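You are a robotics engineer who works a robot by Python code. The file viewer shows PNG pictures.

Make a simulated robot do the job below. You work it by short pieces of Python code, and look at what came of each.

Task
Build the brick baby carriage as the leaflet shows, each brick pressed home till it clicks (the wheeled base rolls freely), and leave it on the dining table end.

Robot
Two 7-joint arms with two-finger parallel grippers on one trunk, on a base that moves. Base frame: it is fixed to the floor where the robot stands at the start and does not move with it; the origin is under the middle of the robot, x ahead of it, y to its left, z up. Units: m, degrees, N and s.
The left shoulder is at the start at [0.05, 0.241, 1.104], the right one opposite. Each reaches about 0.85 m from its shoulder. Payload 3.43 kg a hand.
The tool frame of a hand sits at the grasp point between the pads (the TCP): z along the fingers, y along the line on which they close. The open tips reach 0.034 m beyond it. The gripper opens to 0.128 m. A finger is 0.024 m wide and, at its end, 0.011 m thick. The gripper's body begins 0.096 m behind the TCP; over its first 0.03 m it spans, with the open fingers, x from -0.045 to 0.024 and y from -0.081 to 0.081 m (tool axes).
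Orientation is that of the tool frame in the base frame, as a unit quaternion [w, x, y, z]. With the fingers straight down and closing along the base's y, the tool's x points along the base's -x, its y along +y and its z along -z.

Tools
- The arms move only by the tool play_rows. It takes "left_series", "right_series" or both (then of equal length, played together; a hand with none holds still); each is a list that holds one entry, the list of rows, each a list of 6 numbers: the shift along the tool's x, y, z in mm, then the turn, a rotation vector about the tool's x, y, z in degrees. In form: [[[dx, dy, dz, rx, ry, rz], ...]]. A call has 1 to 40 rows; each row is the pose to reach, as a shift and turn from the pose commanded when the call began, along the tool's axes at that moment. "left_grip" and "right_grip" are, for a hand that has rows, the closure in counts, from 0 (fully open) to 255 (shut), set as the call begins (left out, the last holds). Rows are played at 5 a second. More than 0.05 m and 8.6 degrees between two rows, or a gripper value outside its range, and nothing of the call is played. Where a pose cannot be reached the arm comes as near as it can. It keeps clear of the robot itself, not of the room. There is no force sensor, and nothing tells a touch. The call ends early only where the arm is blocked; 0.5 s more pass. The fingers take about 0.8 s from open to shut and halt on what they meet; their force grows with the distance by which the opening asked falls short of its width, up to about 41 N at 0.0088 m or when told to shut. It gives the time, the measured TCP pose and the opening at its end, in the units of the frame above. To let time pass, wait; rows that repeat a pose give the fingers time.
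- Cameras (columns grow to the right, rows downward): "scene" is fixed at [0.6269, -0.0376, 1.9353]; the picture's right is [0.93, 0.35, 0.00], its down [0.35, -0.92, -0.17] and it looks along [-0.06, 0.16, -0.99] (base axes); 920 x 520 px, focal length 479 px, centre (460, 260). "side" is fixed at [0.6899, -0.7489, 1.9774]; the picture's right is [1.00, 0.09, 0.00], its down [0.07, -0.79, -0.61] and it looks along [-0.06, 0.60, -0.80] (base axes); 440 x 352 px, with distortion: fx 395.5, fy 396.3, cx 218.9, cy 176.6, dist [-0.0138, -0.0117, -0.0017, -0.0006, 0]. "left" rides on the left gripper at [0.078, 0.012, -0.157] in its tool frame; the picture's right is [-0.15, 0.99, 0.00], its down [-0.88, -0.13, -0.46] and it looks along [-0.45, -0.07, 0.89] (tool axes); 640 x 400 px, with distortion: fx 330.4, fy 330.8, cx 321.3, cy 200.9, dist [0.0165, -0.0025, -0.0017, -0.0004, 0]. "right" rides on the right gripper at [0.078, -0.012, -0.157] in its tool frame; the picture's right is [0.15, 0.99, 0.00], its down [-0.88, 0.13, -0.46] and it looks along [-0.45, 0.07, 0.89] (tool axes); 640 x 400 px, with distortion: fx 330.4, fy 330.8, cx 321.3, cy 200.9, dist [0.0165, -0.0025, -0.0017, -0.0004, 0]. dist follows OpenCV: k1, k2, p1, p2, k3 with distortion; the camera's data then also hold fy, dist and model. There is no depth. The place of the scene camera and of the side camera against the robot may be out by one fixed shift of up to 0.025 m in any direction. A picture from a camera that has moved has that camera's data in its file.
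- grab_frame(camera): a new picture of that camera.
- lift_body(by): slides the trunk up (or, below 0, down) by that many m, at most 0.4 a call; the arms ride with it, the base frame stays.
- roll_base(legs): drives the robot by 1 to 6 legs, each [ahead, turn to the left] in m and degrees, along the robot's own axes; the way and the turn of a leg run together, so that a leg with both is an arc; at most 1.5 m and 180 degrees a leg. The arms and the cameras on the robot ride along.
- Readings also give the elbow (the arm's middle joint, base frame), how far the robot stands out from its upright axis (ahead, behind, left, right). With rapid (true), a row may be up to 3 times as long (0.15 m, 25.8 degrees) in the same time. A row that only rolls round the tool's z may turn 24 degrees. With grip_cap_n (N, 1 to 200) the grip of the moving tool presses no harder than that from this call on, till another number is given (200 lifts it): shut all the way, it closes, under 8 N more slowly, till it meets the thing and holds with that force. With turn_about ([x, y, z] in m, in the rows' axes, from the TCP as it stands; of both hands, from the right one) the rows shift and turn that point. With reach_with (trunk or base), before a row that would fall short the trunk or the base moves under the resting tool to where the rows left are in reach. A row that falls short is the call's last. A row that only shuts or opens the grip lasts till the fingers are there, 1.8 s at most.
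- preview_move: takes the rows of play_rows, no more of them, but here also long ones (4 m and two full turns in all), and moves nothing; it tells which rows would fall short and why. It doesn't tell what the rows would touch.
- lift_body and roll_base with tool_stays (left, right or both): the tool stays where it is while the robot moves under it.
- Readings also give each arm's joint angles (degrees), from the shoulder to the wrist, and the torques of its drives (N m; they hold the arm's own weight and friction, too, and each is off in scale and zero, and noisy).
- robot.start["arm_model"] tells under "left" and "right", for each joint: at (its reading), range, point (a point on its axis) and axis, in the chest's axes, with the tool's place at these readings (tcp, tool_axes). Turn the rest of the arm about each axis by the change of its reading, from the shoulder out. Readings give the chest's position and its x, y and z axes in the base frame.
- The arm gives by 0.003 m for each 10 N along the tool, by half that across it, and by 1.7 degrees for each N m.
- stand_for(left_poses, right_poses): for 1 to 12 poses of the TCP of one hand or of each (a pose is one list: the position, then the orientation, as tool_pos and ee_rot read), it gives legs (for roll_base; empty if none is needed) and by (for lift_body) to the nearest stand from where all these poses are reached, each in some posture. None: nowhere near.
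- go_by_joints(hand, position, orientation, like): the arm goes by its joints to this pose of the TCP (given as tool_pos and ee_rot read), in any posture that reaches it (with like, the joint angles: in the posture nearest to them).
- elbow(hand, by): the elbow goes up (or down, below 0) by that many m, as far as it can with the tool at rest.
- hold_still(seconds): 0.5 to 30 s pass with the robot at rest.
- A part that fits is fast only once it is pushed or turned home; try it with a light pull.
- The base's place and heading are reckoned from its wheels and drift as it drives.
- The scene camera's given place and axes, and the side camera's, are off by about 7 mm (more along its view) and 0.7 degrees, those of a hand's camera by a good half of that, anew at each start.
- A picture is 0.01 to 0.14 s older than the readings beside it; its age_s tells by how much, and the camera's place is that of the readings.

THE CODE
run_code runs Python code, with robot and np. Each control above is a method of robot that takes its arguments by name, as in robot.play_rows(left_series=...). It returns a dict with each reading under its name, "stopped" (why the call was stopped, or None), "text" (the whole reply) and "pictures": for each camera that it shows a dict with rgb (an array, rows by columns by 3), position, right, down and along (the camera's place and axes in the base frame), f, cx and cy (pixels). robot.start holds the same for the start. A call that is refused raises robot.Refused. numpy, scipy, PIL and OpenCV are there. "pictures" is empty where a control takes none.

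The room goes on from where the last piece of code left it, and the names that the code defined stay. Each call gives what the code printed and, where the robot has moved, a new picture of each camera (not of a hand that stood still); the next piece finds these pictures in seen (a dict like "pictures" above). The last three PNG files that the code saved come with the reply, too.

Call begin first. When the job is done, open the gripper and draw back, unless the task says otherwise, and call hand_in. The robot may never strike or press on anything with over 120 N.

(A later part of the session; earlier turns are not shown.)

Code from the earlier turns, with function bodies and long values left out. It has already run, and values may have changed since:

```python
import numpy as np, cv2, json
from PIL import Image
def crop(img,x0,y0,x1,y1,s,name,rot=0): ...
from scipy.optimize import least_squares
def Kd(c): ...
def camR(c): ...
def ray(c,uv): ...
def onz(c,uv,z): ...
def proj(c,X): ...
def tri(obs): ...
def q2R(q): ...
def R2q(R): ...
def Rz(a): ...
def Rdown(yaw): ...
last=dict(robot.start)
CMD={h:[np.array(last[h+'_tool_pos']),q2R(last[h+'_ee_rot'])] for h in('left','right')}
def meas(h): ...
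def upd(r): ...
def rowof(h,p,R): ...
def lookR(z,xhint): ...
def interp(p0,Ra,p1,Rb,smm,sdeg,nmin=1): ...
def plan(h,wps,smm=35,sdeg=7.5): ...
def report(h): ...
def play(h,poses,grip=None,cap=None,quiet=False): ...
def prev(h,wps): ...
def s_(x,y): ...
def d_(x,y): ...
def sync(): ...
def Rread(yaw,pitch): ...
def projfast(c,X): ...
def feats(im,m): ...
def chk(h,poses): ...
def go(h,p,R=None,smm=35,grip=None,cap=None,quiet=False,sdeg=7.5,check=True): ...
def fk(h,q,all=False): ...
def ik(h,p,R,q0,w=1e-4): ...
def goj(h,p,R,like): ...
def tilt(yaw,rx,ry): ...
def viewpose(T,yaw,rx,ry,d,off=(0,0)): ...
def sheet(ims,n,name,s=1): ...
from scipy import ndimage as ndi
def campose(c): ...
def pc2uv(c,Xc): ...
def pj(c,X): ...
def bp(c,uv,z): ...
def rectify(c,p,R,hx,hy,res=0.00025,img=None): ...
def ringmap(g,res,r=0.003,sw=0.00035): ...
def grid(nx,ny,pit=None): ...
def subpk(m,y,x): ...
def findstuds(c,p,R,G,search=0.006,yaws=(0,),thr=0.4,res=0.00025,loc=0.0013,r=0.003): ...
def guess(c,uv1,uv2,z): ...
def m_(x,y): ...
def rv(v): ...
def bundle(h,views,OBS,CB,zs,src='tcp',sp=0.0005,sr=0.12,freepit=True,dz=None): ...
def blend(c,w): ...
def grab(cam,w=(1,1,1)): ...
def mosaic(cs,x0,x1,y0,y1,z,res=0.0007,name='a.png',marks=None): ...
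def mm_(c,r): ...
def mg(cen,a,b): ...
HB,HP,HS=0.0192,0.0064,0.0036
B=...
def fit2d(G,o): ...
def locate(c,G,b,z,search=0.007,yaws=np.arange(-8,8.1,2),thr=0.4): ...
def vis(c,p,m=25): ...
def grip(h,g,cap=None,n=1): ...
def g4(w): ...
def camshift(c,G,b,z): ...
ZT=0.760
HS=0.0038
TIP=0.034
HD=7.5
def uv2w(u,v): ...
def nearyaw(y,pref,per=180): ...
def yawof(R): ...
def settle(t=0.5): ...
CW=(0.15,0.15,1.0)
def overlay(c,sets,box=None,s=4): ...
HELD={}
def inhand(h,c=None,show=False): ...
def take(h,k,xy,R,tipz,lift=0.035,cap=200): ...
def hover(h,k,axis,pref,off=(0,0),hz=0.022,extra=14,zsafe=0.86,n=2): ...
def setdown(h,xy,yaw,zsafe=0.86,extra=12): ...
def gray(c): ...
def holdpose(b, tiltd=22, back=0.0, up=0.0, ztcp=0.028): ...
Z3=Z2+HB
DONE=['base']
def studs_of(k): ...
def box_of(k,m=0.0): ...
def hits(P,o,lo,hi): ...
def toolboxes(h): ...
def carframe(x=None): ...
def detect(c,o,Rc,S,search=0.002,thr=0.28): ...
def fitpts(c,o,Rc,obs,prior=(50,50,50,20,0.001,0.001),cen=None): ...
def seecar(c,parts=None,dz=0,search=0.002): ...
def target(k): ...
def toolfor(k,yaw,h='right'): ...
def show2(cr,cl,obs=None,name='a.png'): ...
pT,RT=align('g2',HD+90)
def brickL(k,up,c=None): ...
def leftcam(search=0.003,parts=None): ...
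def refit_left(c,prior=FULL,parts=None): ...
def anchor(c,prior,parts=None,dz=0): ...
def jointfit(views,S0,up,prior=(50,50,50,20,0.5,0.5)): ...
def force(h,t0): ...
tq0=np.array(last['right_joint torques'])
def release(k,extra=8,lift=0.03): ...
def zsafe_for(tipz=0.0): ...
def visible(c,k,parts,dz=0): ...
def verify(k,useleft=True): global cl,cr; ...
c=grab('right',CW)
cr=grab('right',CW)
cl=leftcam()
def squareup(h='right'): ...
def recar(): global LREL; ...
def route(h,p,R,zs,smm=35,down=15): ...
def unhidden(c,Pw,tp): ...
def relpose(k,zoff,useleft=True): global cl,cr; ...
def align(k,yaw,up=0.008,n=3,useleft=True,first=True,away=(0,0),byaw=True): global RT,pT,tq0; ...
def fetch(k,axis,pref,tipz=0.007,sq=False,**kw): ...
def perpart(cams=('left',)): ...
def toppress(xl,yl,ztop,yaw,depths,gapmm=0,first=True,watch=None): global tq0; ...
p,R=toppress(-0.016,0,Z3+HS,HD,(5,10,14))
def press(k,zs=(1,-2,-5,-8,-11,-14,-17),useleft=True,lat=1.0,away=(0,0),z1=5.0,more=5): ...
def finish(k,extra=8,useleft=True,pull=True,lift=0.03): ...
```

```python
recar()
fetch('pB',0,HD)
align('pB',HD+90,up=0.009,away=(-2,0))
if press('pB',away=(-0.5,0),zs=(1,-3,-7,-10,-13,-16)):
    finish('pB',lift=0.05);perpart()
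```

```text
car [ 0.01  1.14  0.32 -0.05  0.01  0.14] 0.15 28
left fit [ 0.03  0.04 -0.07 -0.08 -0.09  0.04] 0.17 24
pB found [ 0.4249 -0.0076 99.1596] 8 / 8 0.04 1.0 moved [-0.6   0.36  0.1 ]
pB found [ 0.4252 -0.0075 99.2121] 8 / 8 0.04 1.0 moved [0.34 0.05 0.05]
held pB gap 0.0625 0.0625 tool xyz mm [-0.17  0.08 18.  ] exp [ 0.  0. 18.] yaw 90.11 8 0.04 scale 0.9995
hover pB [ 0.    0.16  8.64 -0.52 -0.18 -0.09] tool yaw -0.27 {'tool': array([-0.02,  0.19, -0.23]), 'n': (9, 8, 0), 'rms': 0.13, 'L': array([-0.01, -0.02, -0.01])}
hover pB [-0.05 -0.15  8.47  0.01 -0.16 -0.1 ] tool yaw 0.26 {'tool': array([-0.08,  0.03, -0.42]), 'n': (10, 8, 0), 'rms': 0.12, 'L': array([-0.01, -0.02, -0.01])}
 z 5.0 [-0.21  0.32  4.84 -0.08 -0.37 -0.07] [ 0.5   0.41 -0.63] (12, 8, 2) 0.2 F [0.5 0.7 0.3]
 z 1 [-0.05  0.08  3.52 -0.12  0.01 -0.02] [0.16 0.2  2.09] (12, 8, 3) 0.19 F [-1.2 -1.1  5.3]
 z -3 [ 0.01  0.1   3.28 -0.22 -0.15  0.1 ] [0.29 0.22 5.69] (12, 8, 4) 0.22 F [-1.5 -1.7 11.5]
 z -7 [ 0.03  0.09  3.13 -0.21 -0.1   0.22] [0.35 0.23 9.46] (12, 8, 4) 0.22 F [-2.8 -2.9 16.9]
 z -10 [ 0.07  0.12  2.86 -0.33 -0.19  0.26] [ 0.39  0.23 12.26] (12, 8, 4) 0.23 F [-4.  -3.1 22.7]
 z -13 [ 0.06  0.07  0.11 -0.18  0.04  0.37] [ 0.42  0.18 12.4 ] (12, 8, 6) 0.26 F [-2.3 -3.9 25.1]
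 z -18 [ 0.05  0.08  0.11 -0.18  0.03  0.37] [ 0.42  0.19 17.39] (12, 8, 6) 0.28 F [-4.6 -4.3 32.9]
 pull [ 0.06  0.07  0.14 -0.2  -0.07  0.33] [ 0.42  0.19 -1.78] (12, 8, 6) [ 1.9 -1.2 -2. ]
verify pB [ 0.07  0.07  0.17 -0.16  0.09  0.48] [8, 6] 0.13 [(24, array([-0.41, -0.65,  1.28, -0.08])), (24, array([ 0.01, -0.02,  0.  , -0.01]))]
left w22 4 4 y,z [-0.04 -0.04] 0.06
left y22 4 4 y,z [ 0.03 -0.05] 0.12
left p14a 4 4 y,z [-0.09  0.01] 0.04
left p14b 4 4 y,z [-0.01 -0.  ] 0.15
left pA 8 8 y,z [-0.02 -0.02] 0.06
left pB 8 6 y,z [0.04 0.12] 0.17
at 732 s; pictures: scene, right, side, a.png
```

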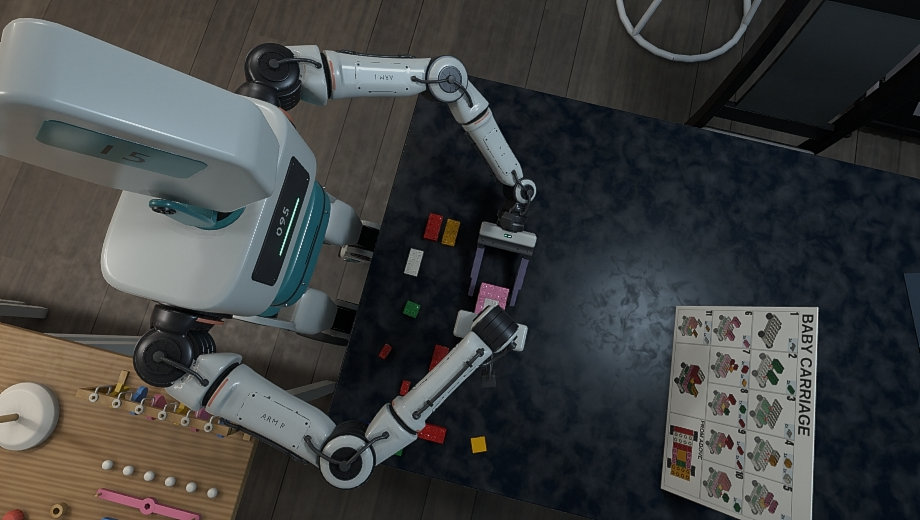

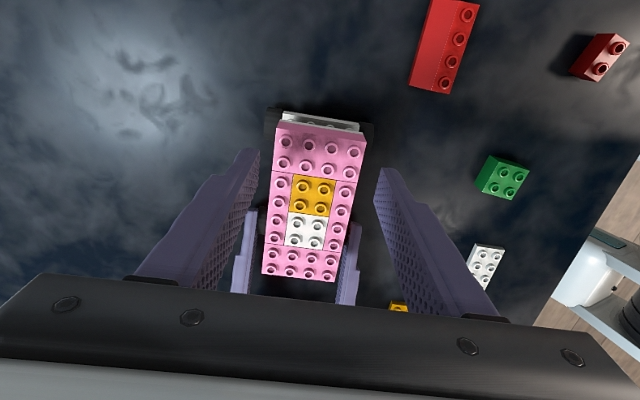

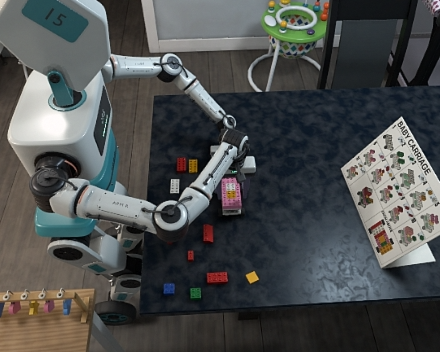

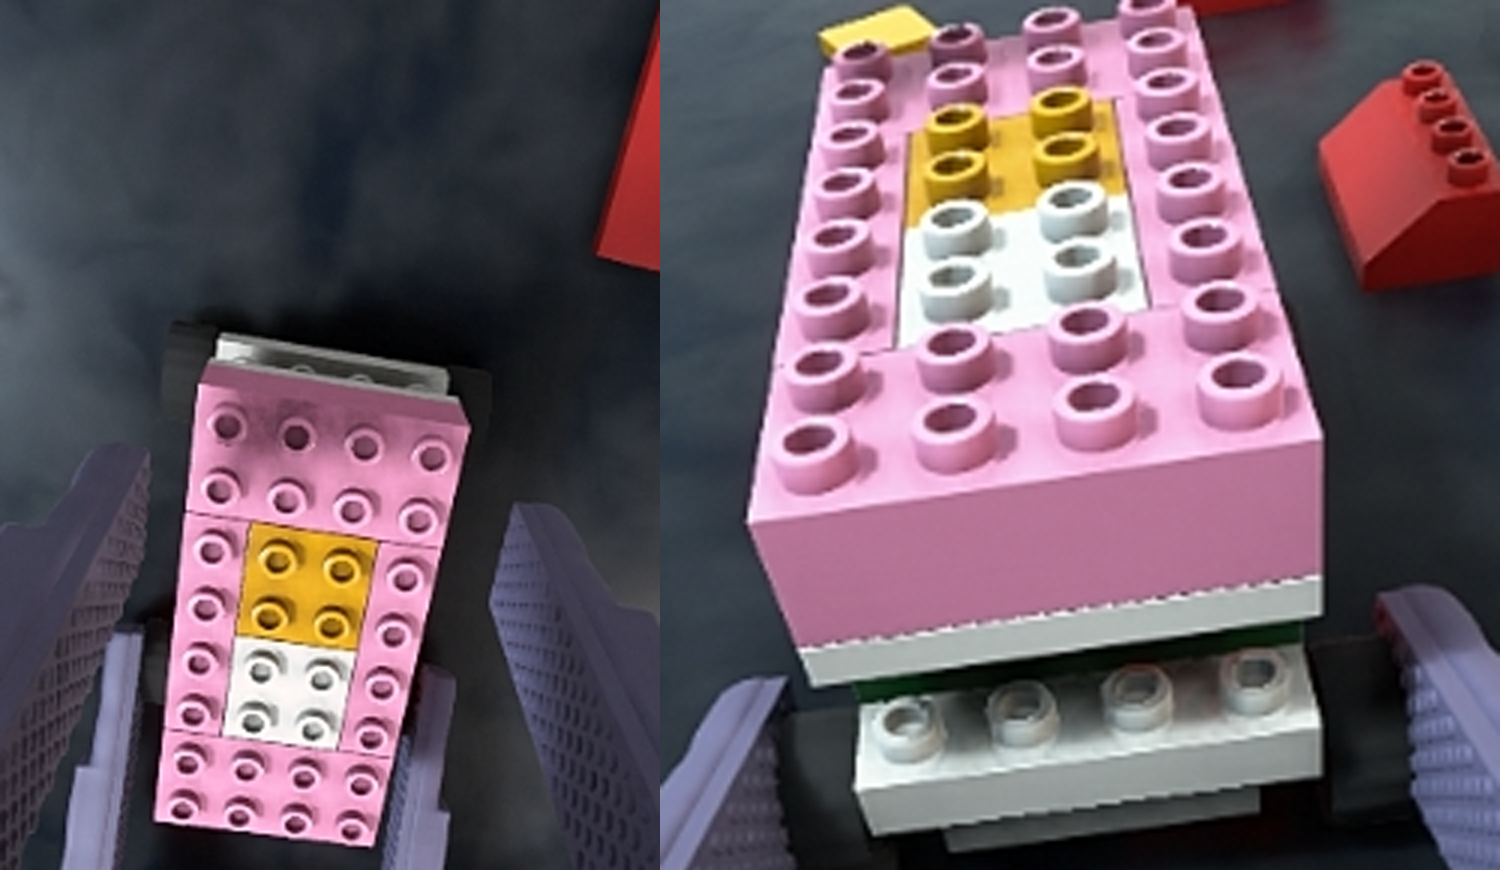

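```python
p,R=toppress(-0.043,0,Z3+HS,HD+90,(6,12,17));go('right',p+[0,0,0.012],R,quiet=True,smm=5)
p,R=toppress(0.034,0,Z3+HS,HD+90,(6,12,17));go('right',p+[0,0,0.012],R,quiet=True,smm=5);go('right',p+[0,0,0.05],R,quiet=True);settle();perpart()
def boxfit(c,p,R,half,h,rng=5,iters=3,img=None):
    """box with top centre p (frame R, z up), half sizes, height h; outline fit of x,y,yaw"""
    im=c['rgb'].astype(np.float32);Y=im[...,0]-im[...,2] if img is None else img
    C=np.array([[sx*half[0],sy*half[1],z] for z in(0,-h) for sx,sy in((1,1),(1,-1),(-1,-1),(-1,1))]);x=np.zeros(3)
    def W(x,L): return p+(L@Rz(x[2]).T+[x[0]*1e-3,x[1]*1e-3,0])@R.T
    for it in range(iters):
        uv=pj(c,W(x,C));hull=cv2.convexHull(uv.astype(np.float32),returnPoints=False).ravel();cen=uv.mean(0);L=[];Q=[];N=[]
        for a,b in zip(hull,np.roll(hull,-1)):
            d=uv[b]-uv[a];ln=np.linalg.norm(d)
            if ln<15: continue
            n=np.array([d[1],-d[0]])/ln;n*=np.sign(n@(uv[a]-cen))
            for f in np.linspace(0.15,0.85,12):
                l=C[a]+(C[b]-C[a])*f;u=pj(c,W(x,l));s=np.arange(-rng,rng+.01,0.2);pts=u+s[:,None]*n
                v=ndi.gaussian_filter1d(ndi.map_coordinates(Y,[pts[:,1],pts[:,0]],order=3),3);g=-np.gradient(v);i=g.argmax()
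                if g[i]>2.5 and 2<i<len(s)-3: L.append(l);Q.append(pts[i]);N.append(n)
        L,Q,N=map(np.array,(L,Q,N));s=least_squares(lambda y:((pj(c,W(y,L))-Q)*N).sum(1),x,loss='soft_l1',f_scale=0.3);x=s.x;rng=max(2.5,rng*0.6)
    return x,len(L),float(np.sqrt((s.fun**2).mean())),Q
b=B['tile'][3]
for it in range(2):
    yaw=nearyaw(b[2],100,90);ps=route('right',np.r_[b[:2],0.83],Rdown(yaw),zsafe_for() if it==0 else 0.835);chk('right',ps);play('right',ps,grip=g4(46),quiet=True);settle()
    c=grab('right',CW);x,n,e,Q=boxfit(c,np.r_[b[:2],ZT+HP],Rz(b[2]),(0.0159,0.0159),HP,rng=9 if it==0 else 4);print(np.round(x,2),n,e)
    b=np.r_[b[:2]+Rz(b[2])[:2,:2]@x[:2]*1e-3,b[2]+x[2]]
B['tile'][3]=b;print(b)
Image.fromarray(overlay(c,[(Q,(255,0,0))],s=5)).save('a.png')
```

```text
d 6 tips above [ 0.07  0.98 -0.34] 3 F [-1.9 -2.5 13.4]
 d 12 tips above [ 0.1   0.99 -0.44] 3 F [-4.  -3.2 25.3]
 d 17 tips above [ 0.08  0.99 -0.42] 3 F [-5.7 -4.4 33.7]
 d 6 tips above [-0.05  1.06  0.69] 21 F [-1.9 -2.8 13.8]
 d 12 tips above [-0.05  1.07  0.67] 21 F [-3.6 -4.9 25.5]
 d 17 tips above [-0.06  1.1   0.64] 21 F [-5.  -6.5 35. ]
left w22 4 4 y,z [-0.01 -0.04] 0.06
left y22 4 4 y,z [ 0.05 -0.1 ] 0.11
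left p14a 4 4 y,z [-0.07  0.  ] 0.03
left p14b 4 4 y,z [ 0.02 -0.03] 0.08
left pA 8 8 y,z [-0.    0.01] 0.09
left pB 8 6 y,z [0.02 0.05] 0.09
Traceback (most recent call last):
  File "code73", line 24, in <module>
    c=grab('right',CW);x,n,e,Q=boxfit(c,np.r_[b[:2],ZT+HP],Rz(b[2]),(0.0159,0.0159),HP,rng=9 if it==0 else 4);print(np.round(x,2),n,e)
                               ~~~~~~^^^^^^^^^^^^^^^^^^^^^^^^^^^^^^^^^^^^^^^^^^^^^^^^^^^^^^^^^^^^^^^^^^^^^^^^
  File "code73", line 19, in boxfit
    L,Q,N=map(np.array,(L,Q,N));s=least_squares(lambda y:((pj(c,W(y,L))-Q)*N).sum(1),x,loss='soft_l1',f_scale=0.3);x=s.x;rng=max(2.5,rng*0.6)
                                  ~~~~~~~~~~~~~^^^^^^^^^^^^^^^^^^^^^^^^^^^^^^^^^^^^^^^^^^^^^^^^^^^^^^^^^^^^^^^^^^^
  File "code73", line 19, in <lambda>
    L,Q,N=map(np.array,(L,Q,N));s=least_squares(lambda y:((pj(c,W(y,L))-Q)*N).sum(1),x,loss='soft_l1',f_scale=0.3);x=s.x;rng=max(2.5,rng*0.6)
                                                                ~^^^^^
  File "code73", line 8, in W
    def W(x,L): return p+(L@Rz(x[2]).T+[x[0]*1e-3,x[1]*1e-3,0])@R.T
                          ~^~~~~~~~~~~
ValueError: matmul: Input operand 1 has a mismatch in its core dimension 0, with gufunc signature (n?,k),(k,m?)->(n?,m?) (size 3 is different from 0)
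at 754 s; pictures: scene, right, side
```

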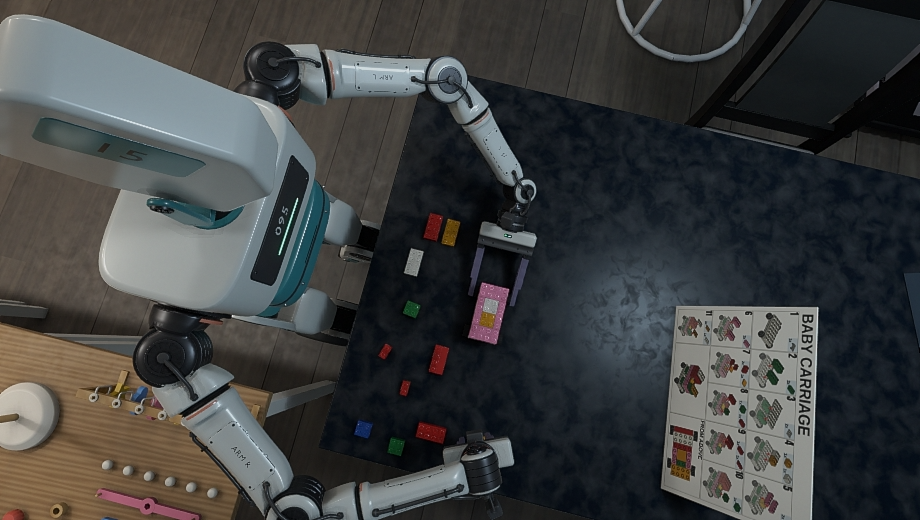

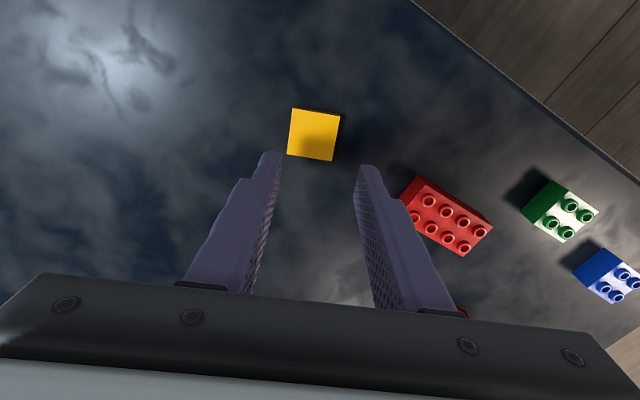

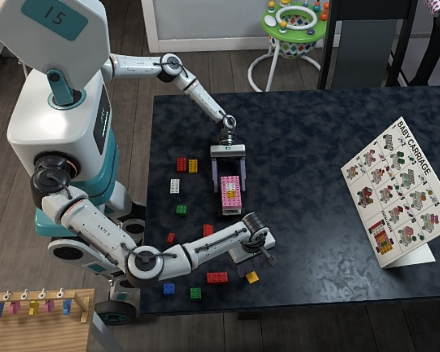

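```python
P4=bp(c,[(292,108),(341,115),(332,161),(287,154)],ZT+HP);d=P4[2]-P4[3]
b=np.r_[P4.mean(0)[:2],np.degrees(np.arctan2(d[1],d[0]))];print(b)
for it in range(2):
    yaw=nearyaw(b[2],100,90);ps=route('right',np.r_[b[:2],0.825],Rdown(yaw),0.83);chk('right',ps);play('right',ps,grip=g4(46),quiet=True);settle()
    c=grab('right',CW);x,n,e,Q=boxfit(c,np.r_[b[:2],ZT+HP],Rz(b[2]),(0.0159,0.0159),HP,rng=5);print(np.round(x,2),n,e)
    b=np.r_[b[:2]+Rz(b[2])[:2,:2]@x[:2]*1e-3,b[2]+x[2]]
B['tile'][3]=b;print(b)
Image.fromarray(overlay(c,[(Q,(255,0,0))],s=5)).save('b.png')
R=Rdown(nearyaw(b[2],100,90));tipz=0.002;p=np.r_[b[:2],ZT+TIP+tipz]
play('right',plan('right',[(p+[0,0,0.012],R,12),(p,R,4)]),quiet=True);settle()
c=grab('right',CW);print(boxfit(c,np.r_[b[:2],ZT+HP],Rz(b[2]),(0.0159,0.0159),HP,rng=3)[:3])
grip('right',255,cap=200);settle()
HELD['right']=dict(k='tile',G=grid(2,2),p=R.T@(np.r_[b[:2],ZT+HP+HS]-p),R=R.T@Rz(b[2]),tipz=tipz,hh=HP,gap=last['right_finger_gap'])
play('right',plan('right',[(p+[0,0,0.006],R,3),(p+[0,0,0.035],R,15)]));settle()
def tile_inhand():
    H_=HELD['right'];c=grab('right',CW);Rw=c['tR']@H_['R'];x,n,e,Q=boxfit(c,c['tp']+c['tR']@H_['p']-[0,0,HS],Rw,(0.0159,0.0159),HP,rng=4);print('tile in hand',np.round(x,2),n,e)
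    Image.fromarray(overlay(c,[(Q,(255,0,0))],s=5)).save('a.png');return x
x=tile_inhand()
```

```text
[   0.7409   -0.2299 -149.272 ]
[-0.32 -1.89 -0.58] 48 0.8230057184802819
[-0.3   0.21  0.03] 48 0.8321195753251626
[   0.7406   -0.2282 -149.8156]
(array([ 0.2094, -0.0605, -0.0441]), 48, 0.9207721035170265)
right pos [ 0.7402 -0.2282  0.8302] err mm [-0.4 -0.  -0.8] rot err [-0.06 -0.1   0.23] gap 0.0307 J [76.3, 40.2, -84.1, 64.2, 81.9, -82.7, -88.9] t 761.8
tile in hand [0.09 0.69 0.41] 47 0.43546849760816814
at 762 s; pictures: scene, right, side, b.png, a.png
```

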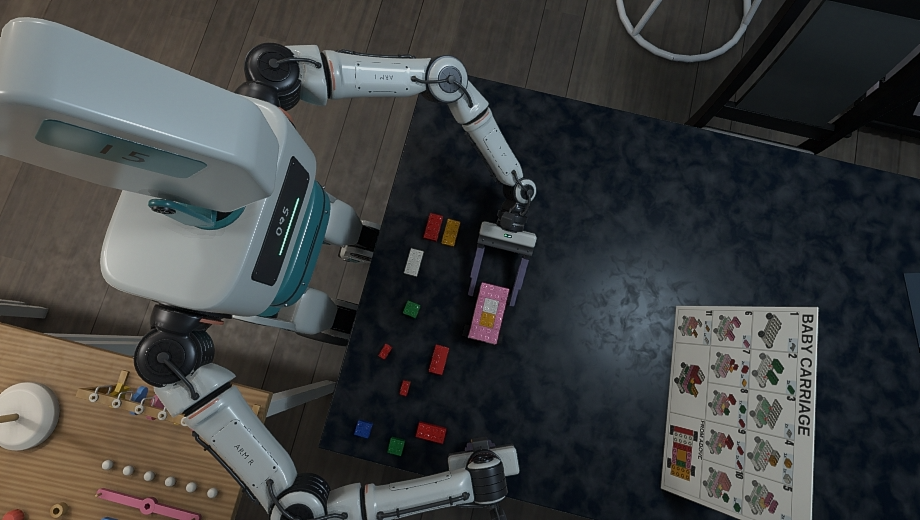

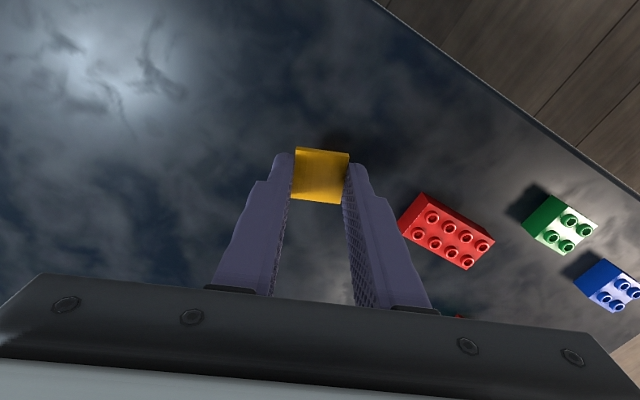

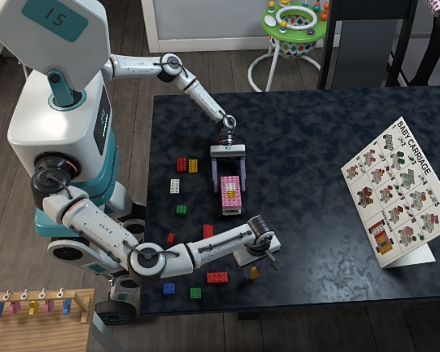

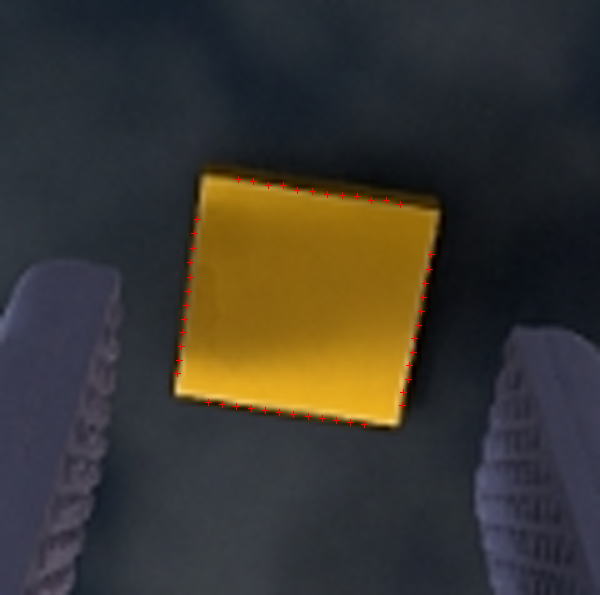

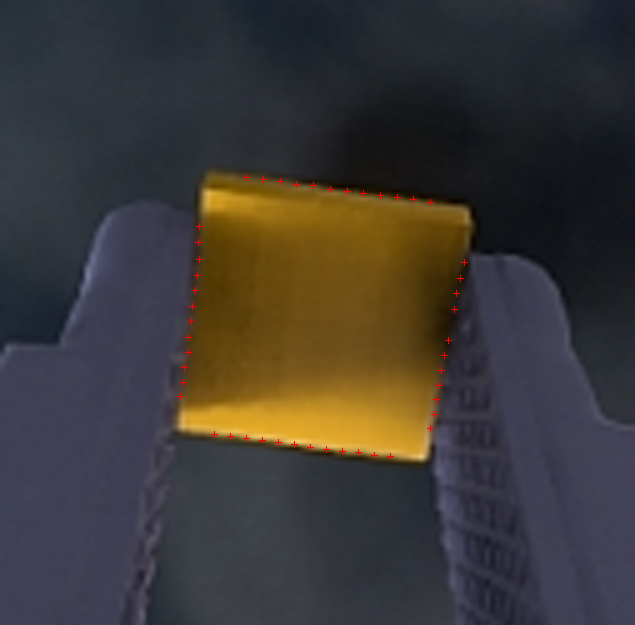

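```python
H_=HELD['right'];H_['p']=H_['p']+H_['R']@np.r_[x[:2]*1e-3,0];print(H_['p'])
_relpose=relpose
def relpose(k,zoff,useleft=True):
    global cr,cl
    if k not in BLIND: return _relpose(k,zoff,useleft)
    o,Rc=carframe();cr=grab('right',(1,1,0));cr['tR']=CMD['right'][1].copy()
    zm=cr['tp'][2]-CMD['right'][0][2];cr['tp']=CMD['right'][0]+[0,0,zm if abs(zm)>0.0014 else 0]
    x,n,e=anchor(cr,(50,50,2,20,0.15,0.15));cl=leftcam();H_=HELD['right']
    d=Rc.T@(cr['tp']+cr['tR']@H_['p']-target(k))*1000;Rb=Rc.T@cr['tR']@H_['R'];a=(np.degrees(np.arctan2(Rb[1,0],Rb[0,0]))+45)%90-45
    return np.r_[d,a,0,0],dict(tool=np.round(Rc.T@(cr['tp']-CMD['right'][0])*1000,2),n=(n,),rms=round(e,2))
BLIND={'tile'}
def wire(c,k,d,box,s):
    o,Rc=carframe();lo,hi=box_of(k,-0.0001);C=np.array([[a,b_,z] for z in(lo[2],hi[2]) for a,b_ in((lo[0],lo[1]),(lo[0],hi[1]),(hi[0],hi[1]),(hi[0],lo[1]))])+np.array(d)*1e-3
    return overlay(c,[(pj(c,C@Rc.T+o),(0,255,255))],box=box,s=s)
ps=route('right',np.r_[uv2w(0.52,-0.06),0.915],Rdown(HD+90),0.915);chk('right',ps);play('right',ps,quiet=True)
y=align('tile',HD+90,up=0.008)
Image.fromarray(np.hstack([wire(cr,'tile',y[:3],(270,120,370,220),7),wire(cl,'tile',y[:3],(255,0,355,100),7)])).save('a.png')
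```

```text
[0.0007 0.0001 0.0258]
hover tile [ 0.55  0.99  8.43 -0.15  0.    0.  ] tool yaw -0.15 {'tool': array([0.52, 1.02, 0.43]), 'n': (15,), 'rms': 0.11}
hover tile [-0.11 -0.16  8.52 -0.16  0.    0.  ] tool yaw -0.16 {'tool': array([0.41, 0.83, 0.52]), 'n': (15,), 'rms': 0.09}
at 769 s; pictures: scene, right, side, a.png
```

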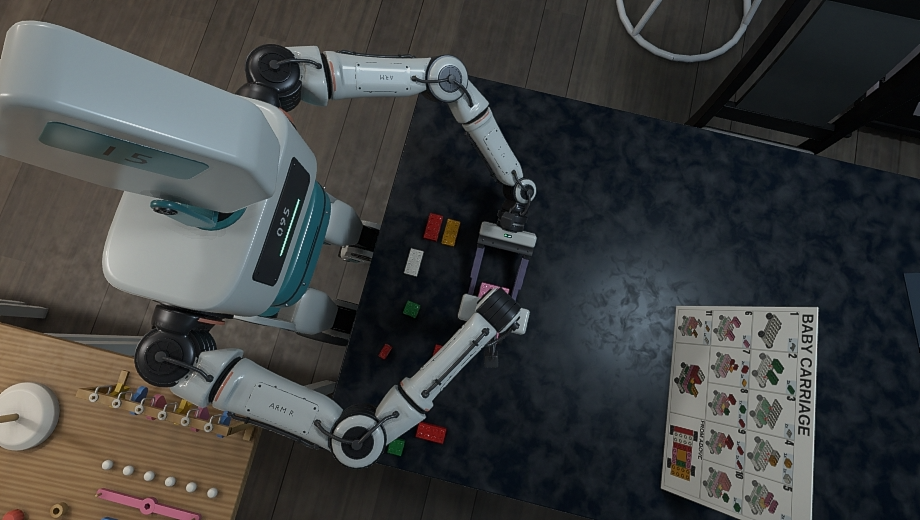

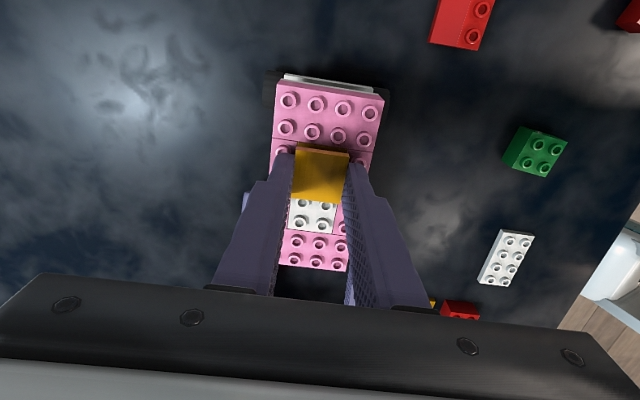

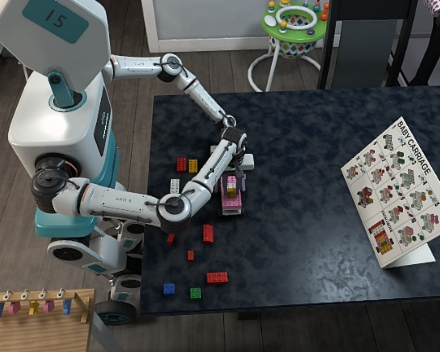

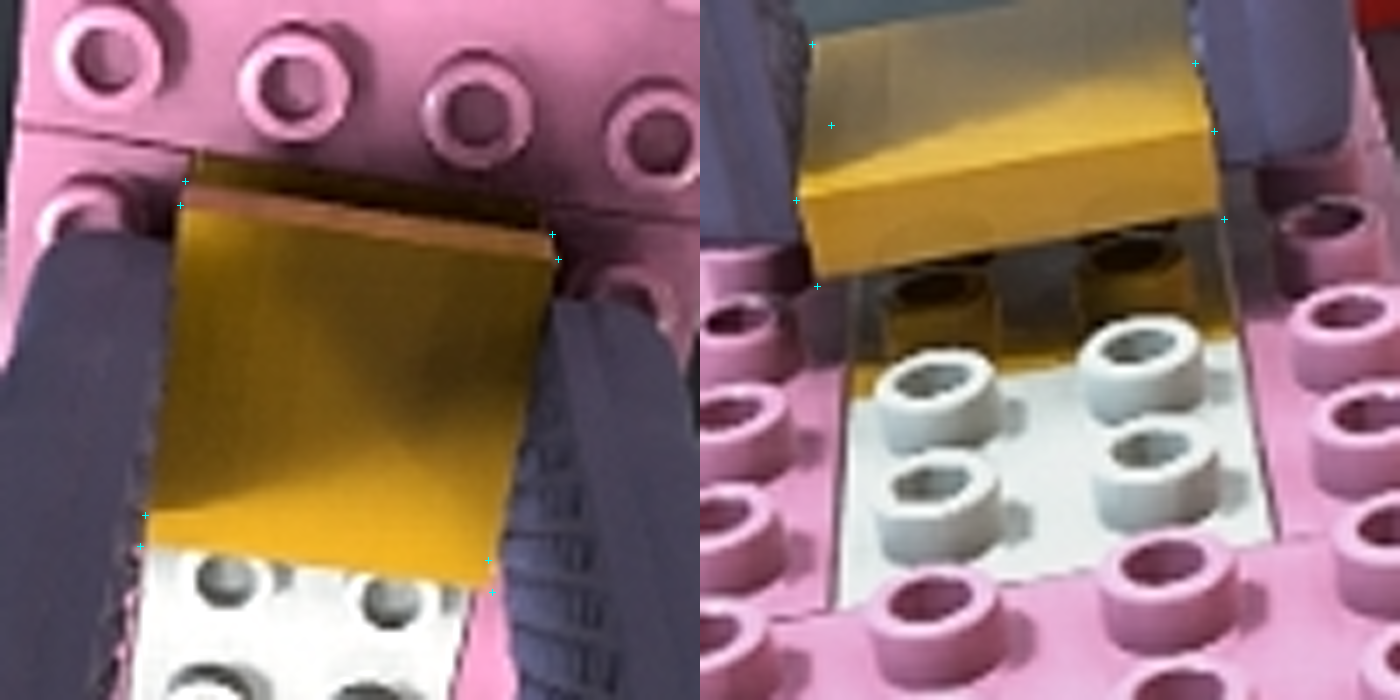

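```python
for z in(5,1,-2,-5):
    go('right',pT+[0,0,z*1e-3],RT,quiet=True,check=False,smm=4.3);settle()
    y,inf=relpose('tile',z*1e-3);print(z,np.round(y,2),inf,np.round(force('right',tq0),1))
go('right',pT+[0,0,0.002],RT,quiet=True,check=False,smm=4.3);settle()
grip('right',g4(40));settle();HELD.pop('right')
go('right',pT+[0,0,0.010],RT,quiet=True,smm=4);go('right',pT+[0,0,0.035],RT,quiet=True);settle()
cr=grab('right',CW);DONE.append('tile');anchor(cr,(50,50,2,20,.15,.15));cl=leftcam()
Image.fromarray(np.hstack([wire(cr,'tile',(0,0,2),(270,100,370,200),7),wire(cl,'tile',(0,0,2),(255,0,355,100),7)])).save('a.png')
```

```text
5 [-0.04 -0.19  5.43 -0.15  0.    0.  ] {'tool': array([0.4 , 0.72, 0.44]), 'n': (15,), 'rms': 0.08} [ 0.2 -0.7  0.2]
1 [ 0.18  0.09  2.49 -0.16  0.    0.  ] {'tool': array([0.65, 1.  , 1.49]), 'n': (15,), 'rms': 0.13} [-0.1 -0.4  2.4]
-2 [ 0.19  0.09  2.32 -0.21  0.    0.  ] {'tool': array([0.67, 1.03, 4.32]), 'n': (15,), 'rms': 0.11} [-0.6 -1.8  7.2]
-5 [ 0.18  0.08  2.3  -0.2   0.    0.  ] {'tool': array([0.65, 1.02, 7.3 ]), 'n': (15,), 'rms': 0.13} [-1.6 -3.  14.2]
at 778 s; pictures: scene, right, side, a.png
```

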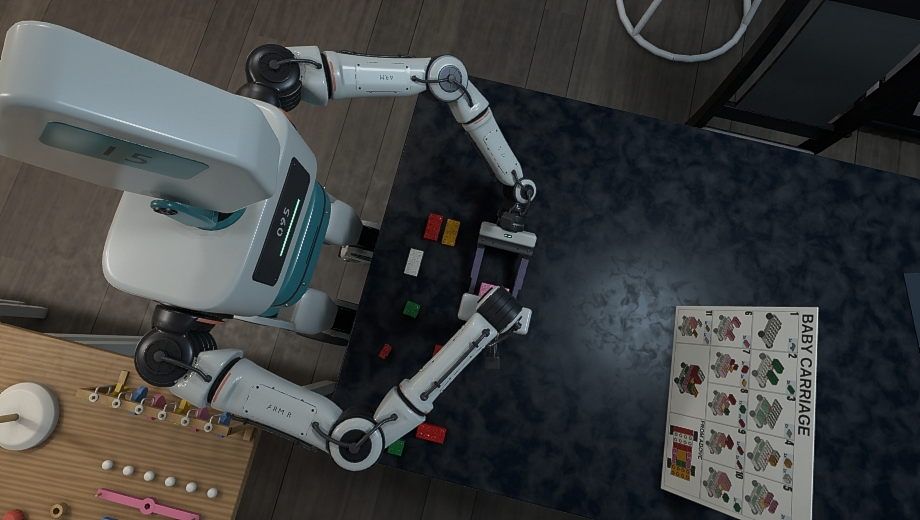

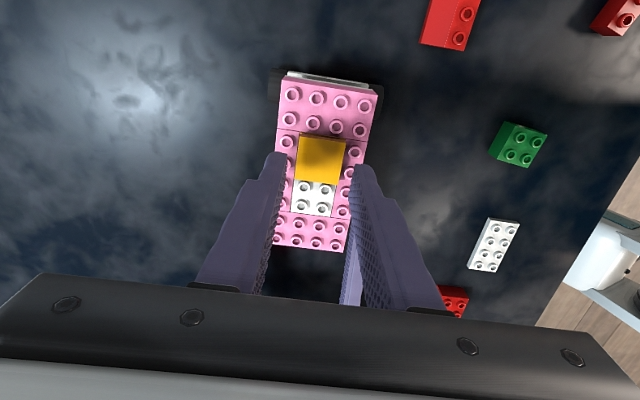

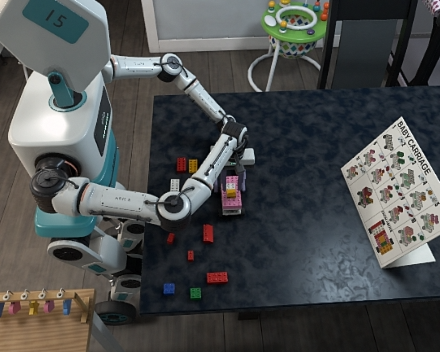

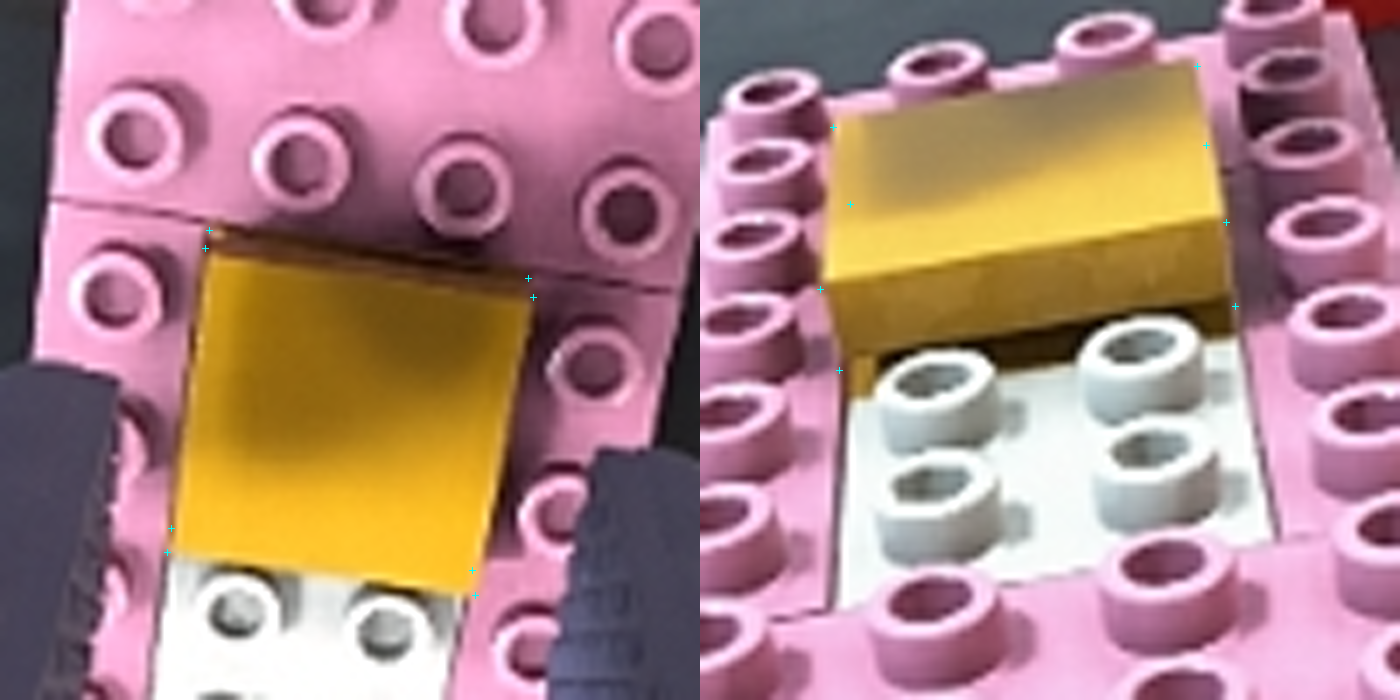

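```python
recar()
p,R=toppress(-0.016,0,Z3+HP,HD+90,(-1,2,5,8,11,14))
go('right',p+[0,0,0.010],R,quiet=True,smm=5);go('right',p+[0,0,0.04],R,quiet=True,grip=g4(50));settle()
cr=grab('right',CW);anchor(cr,(50,50,2,20,.15,.15));cl=leftcam()
Image.fromarray(np.hstack([wire(cr,'tile',(0,0,0),(270,100,370,200),7),wire(cl,'tile',(0,0,0),(255,0,355,100),7)])).save('a.png')
```

```text
car [ 0.26 -0.69  0.24  0.14  0.02  0.03] 0.14 20
left fit [ 0.17  0.    0.13 -0.04 -0.    0.06] 0.22 24
 d -1 tips above [0.2  0.47 2.78] 9 F [-1.4 -1.4  3.2]
 d 2 tips above [0.2  0.46 2.54] 9 F [-2.5 -2.6  9.6]
 d 5 tips above [ 0.2   0.48 -0.31] 9 F [-2.8 -2.4 10.2]
 d 8 tips above [ 0.19  0.47 -0.36] 9 F [-3.5 -4.1 15.3]
 d 11 tips above [ 0.17  0.48 -0.33] 9 F [-4.4 -5.2 21.1]
 d 14 tips above [ 0.19  0.47 -0.42] 9 F [-5.7 -6.7 27.2]
at 790 s; pictures: scene, right, side, a.png
```

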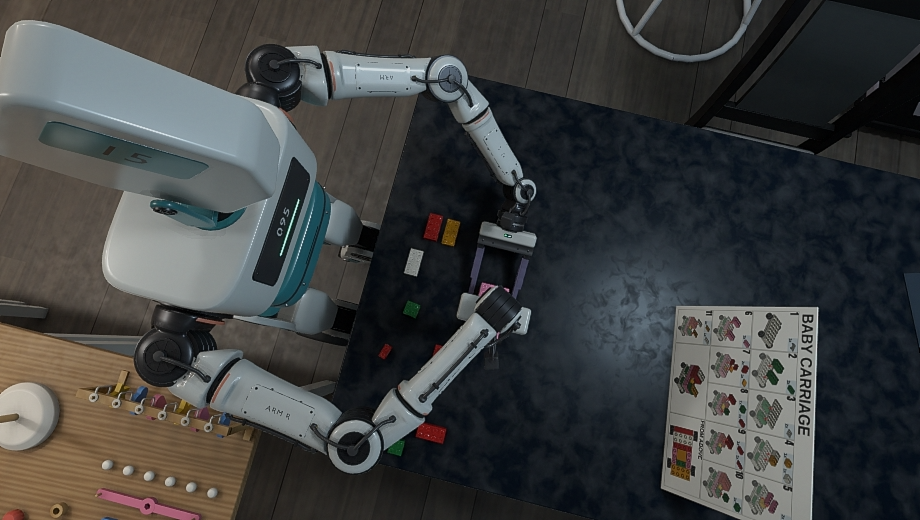

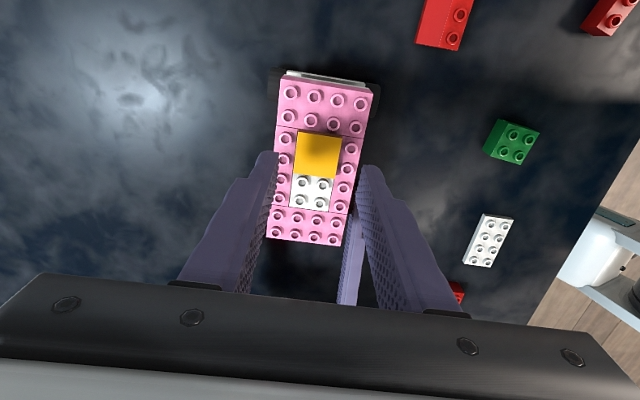

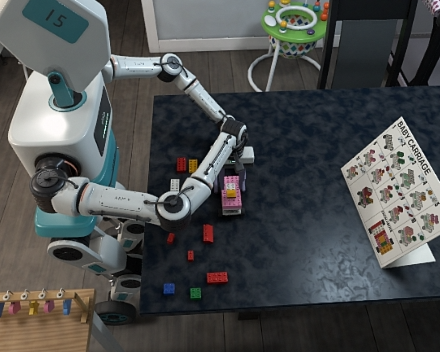

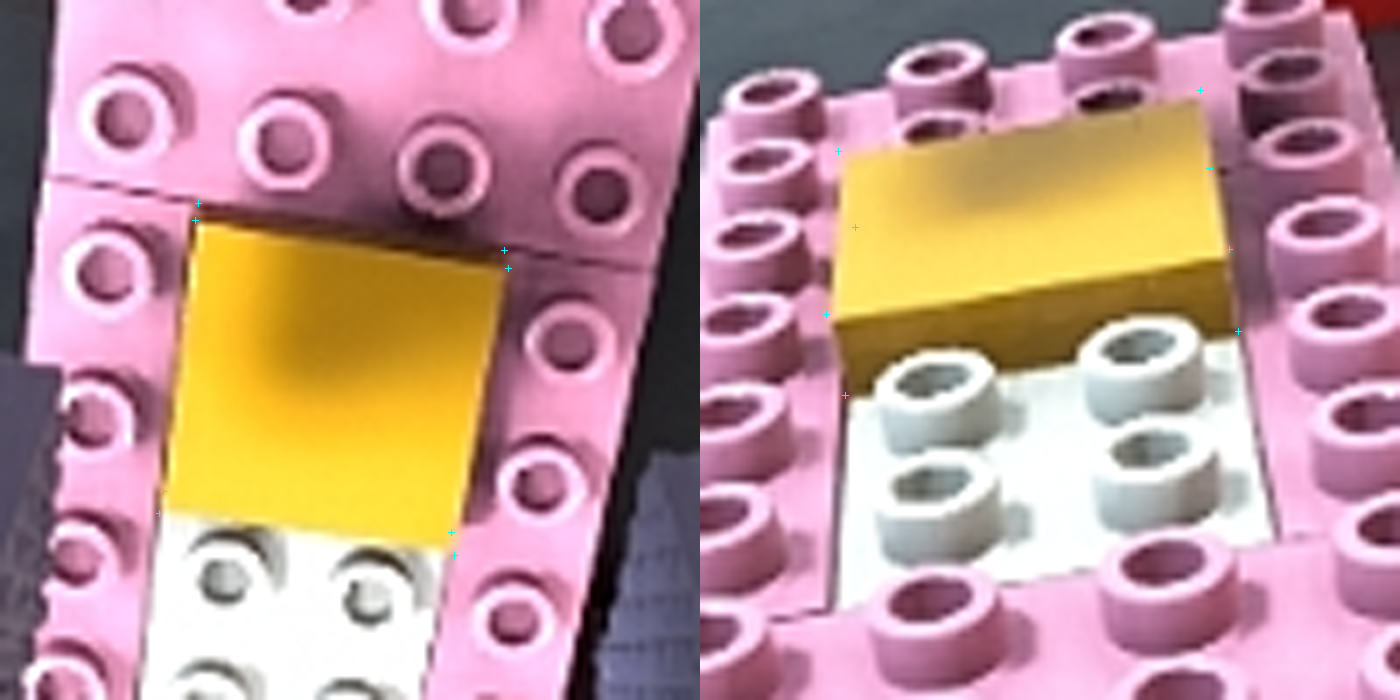

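```python
_anchor=anchor
def anchor(c,prior,parts=None,dz=0):
    if c['hand']=='right' and abs(c['tp'][2]-CMD['right'][0][2])<1e-6: prior=(prior[0],prior[1],0.12)+tuple(prior[3:])
    return _anchor(c,prior,parts,dz)
fetch('r12a',0,0,off=(0,0.004),tipz=0.008)
align('r12a',HD,up=0.009,byaw=False)
```

```text
r12a found [  0.4592  -0.1152 -99.1249] 2 / 2 0.03 1.003 moved [-0.19  0.46 -0.4 ]
r12a found [  0.4589  -0.1148 -98.8183] 2 / 2 0.01 1.001 moved [-0.3   0.37  0.31]
held r12a gap 0.0302 0.0302 tool xyz mm [ 3.72  0.03 19.  ] exp [ 4. -0. 19.] yaw -90.89 2 0.12 scale 0.9847
hover r12a [ 0.36  0.23  9.13 -0.01  0.   -0.  ] tool yaw -0.95 {'tool': array([ 0.13,  0.34, -0.03]), 'n': (22, 1, 0), 'rms': 0.0, 'L': array([-0.2 ,  0.1 , -0.08])}
hover r12a [ 0.36  0.31  9.12 -0.01  0.   -0.  ] tool yaw -0.46 {'tool': array([ 0.51,  0.67, -0.05]), 'n': (22, 1, 0), 'rms': 0.0, 'L': array([-0.21,  0.1 , -0.08])}
hover r12a [ 0.24  0.15  9.6  -0.    0.   -0.  ] tool yaw 0.05 {'tool': array([0.59, 0.75, 0.37]), 'n': (22, 1, 0), 'rms': 0.0, 'L': array([-0.2 ,  0.1 , -0.08])}
at 808 s; pictures: scene, right, side, a.png
```

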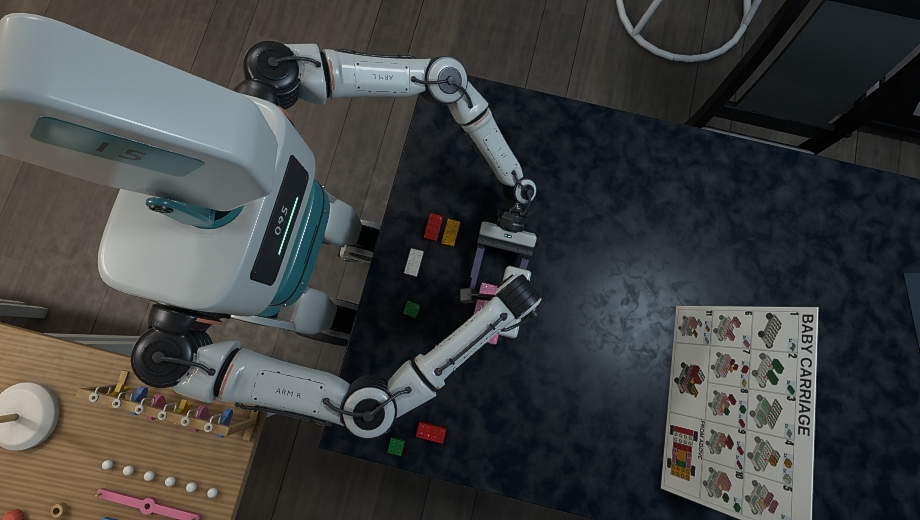

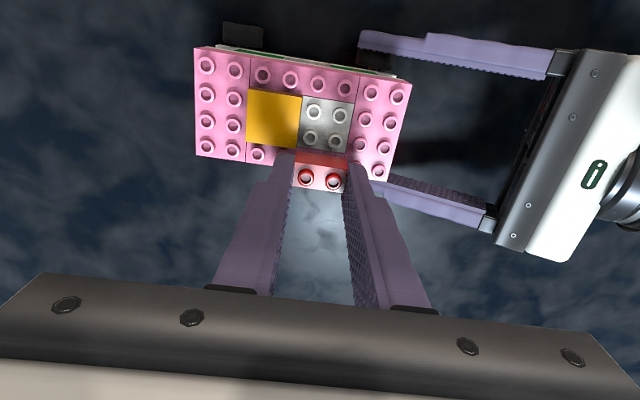

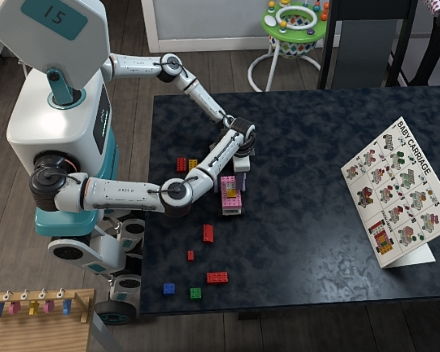

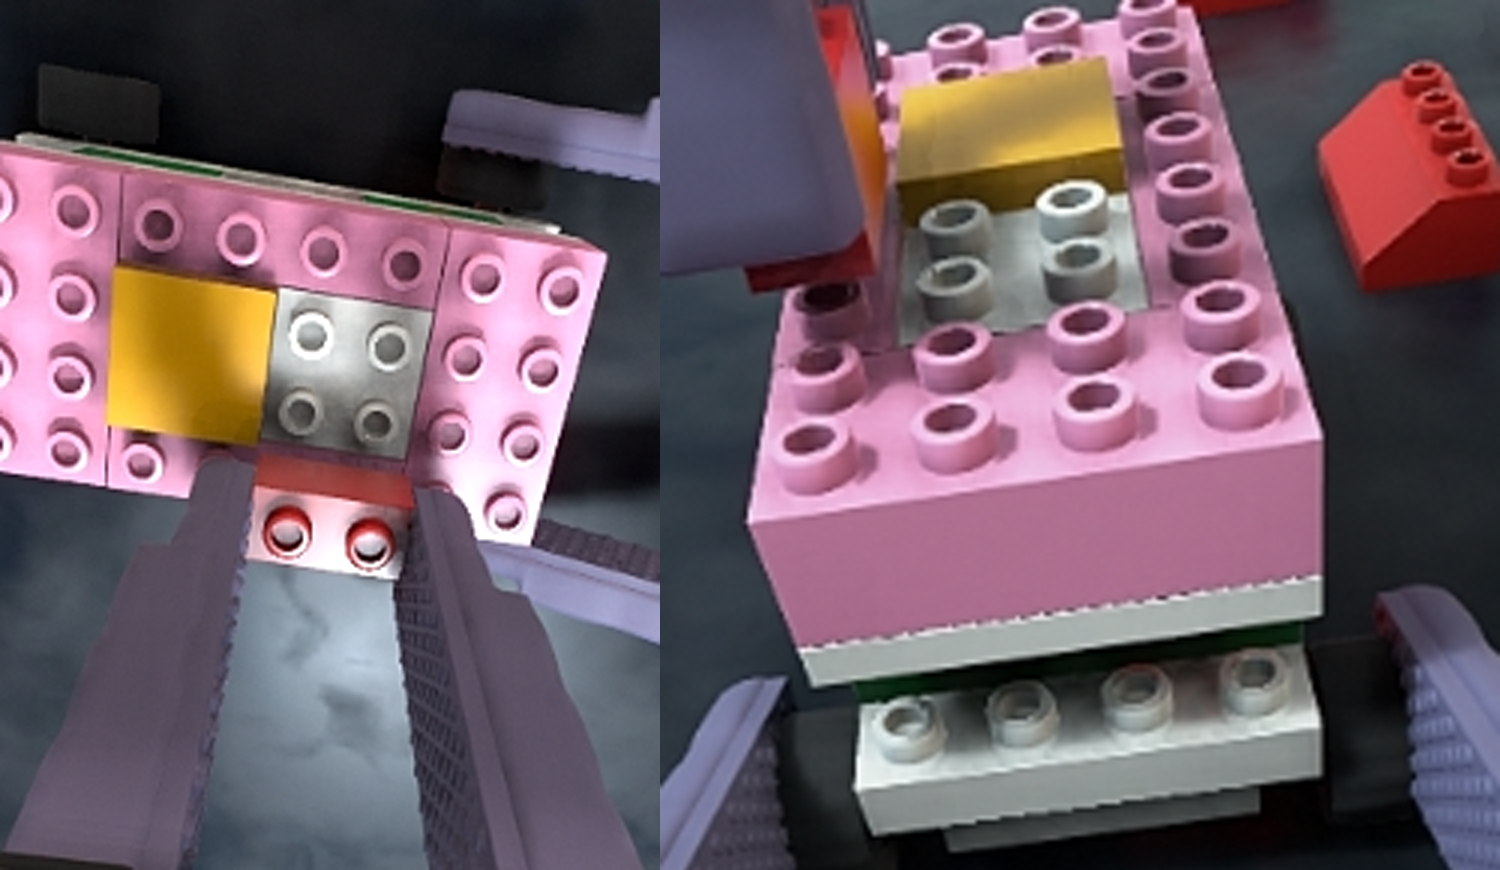

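```python
BLIND|={'r12a','r12b'};squareup()
def wire(c,k,d,box,s):
    o,Rc=carframe();lo,hi=box_of(k,-0.0001);C=np.array([[a,b_,z-0.0007] for z in(lo[2],hi[2]) for a,b_ in((lo[0],lo[1]),(lo[0],hi[1]),(hi[0],hi[1]),(hi[0],lo[1]))])+np.array(d)*1e-3
    return overlay(c,[(pj(c,C@Rc.T+o),(0,255,255))],box=box,s=s)
y=align('r12a',HD,up=0.009,byaw=False,first=False)
Image.fromarray(np.hstack([wire(cr,'r12a',y[:3],(270,120,370,220),7),wire(cl,'r12a',y[:3],(205,0,305,100),7)])).save('a.png')
```

```text
hover r12a [0.05 0.42 9.38 0.02 0.   0.  ] tool yaw 0.02 {'tool': array([0.55, 0.74, 0.37]), 'n': (22,), 'rms': 0.16}
hover r12a [-0.74 -0.43  9.48  0.03  0.    0.  ] tool yaw 0.03 {'tool': array([-0.13,  0.4 ,  0.47]), 'n': (22,), 'rms': 0.13}
hover r12a [-0.01 -0.17  9.54  0.05  0.    0.  ] tool yaw 0.05 {'tool': array([0.23, 0.42, 0.53]), 'n': (22,), 'rms': 0.14}
at 811 s; pictures: scene, side, a.png
```

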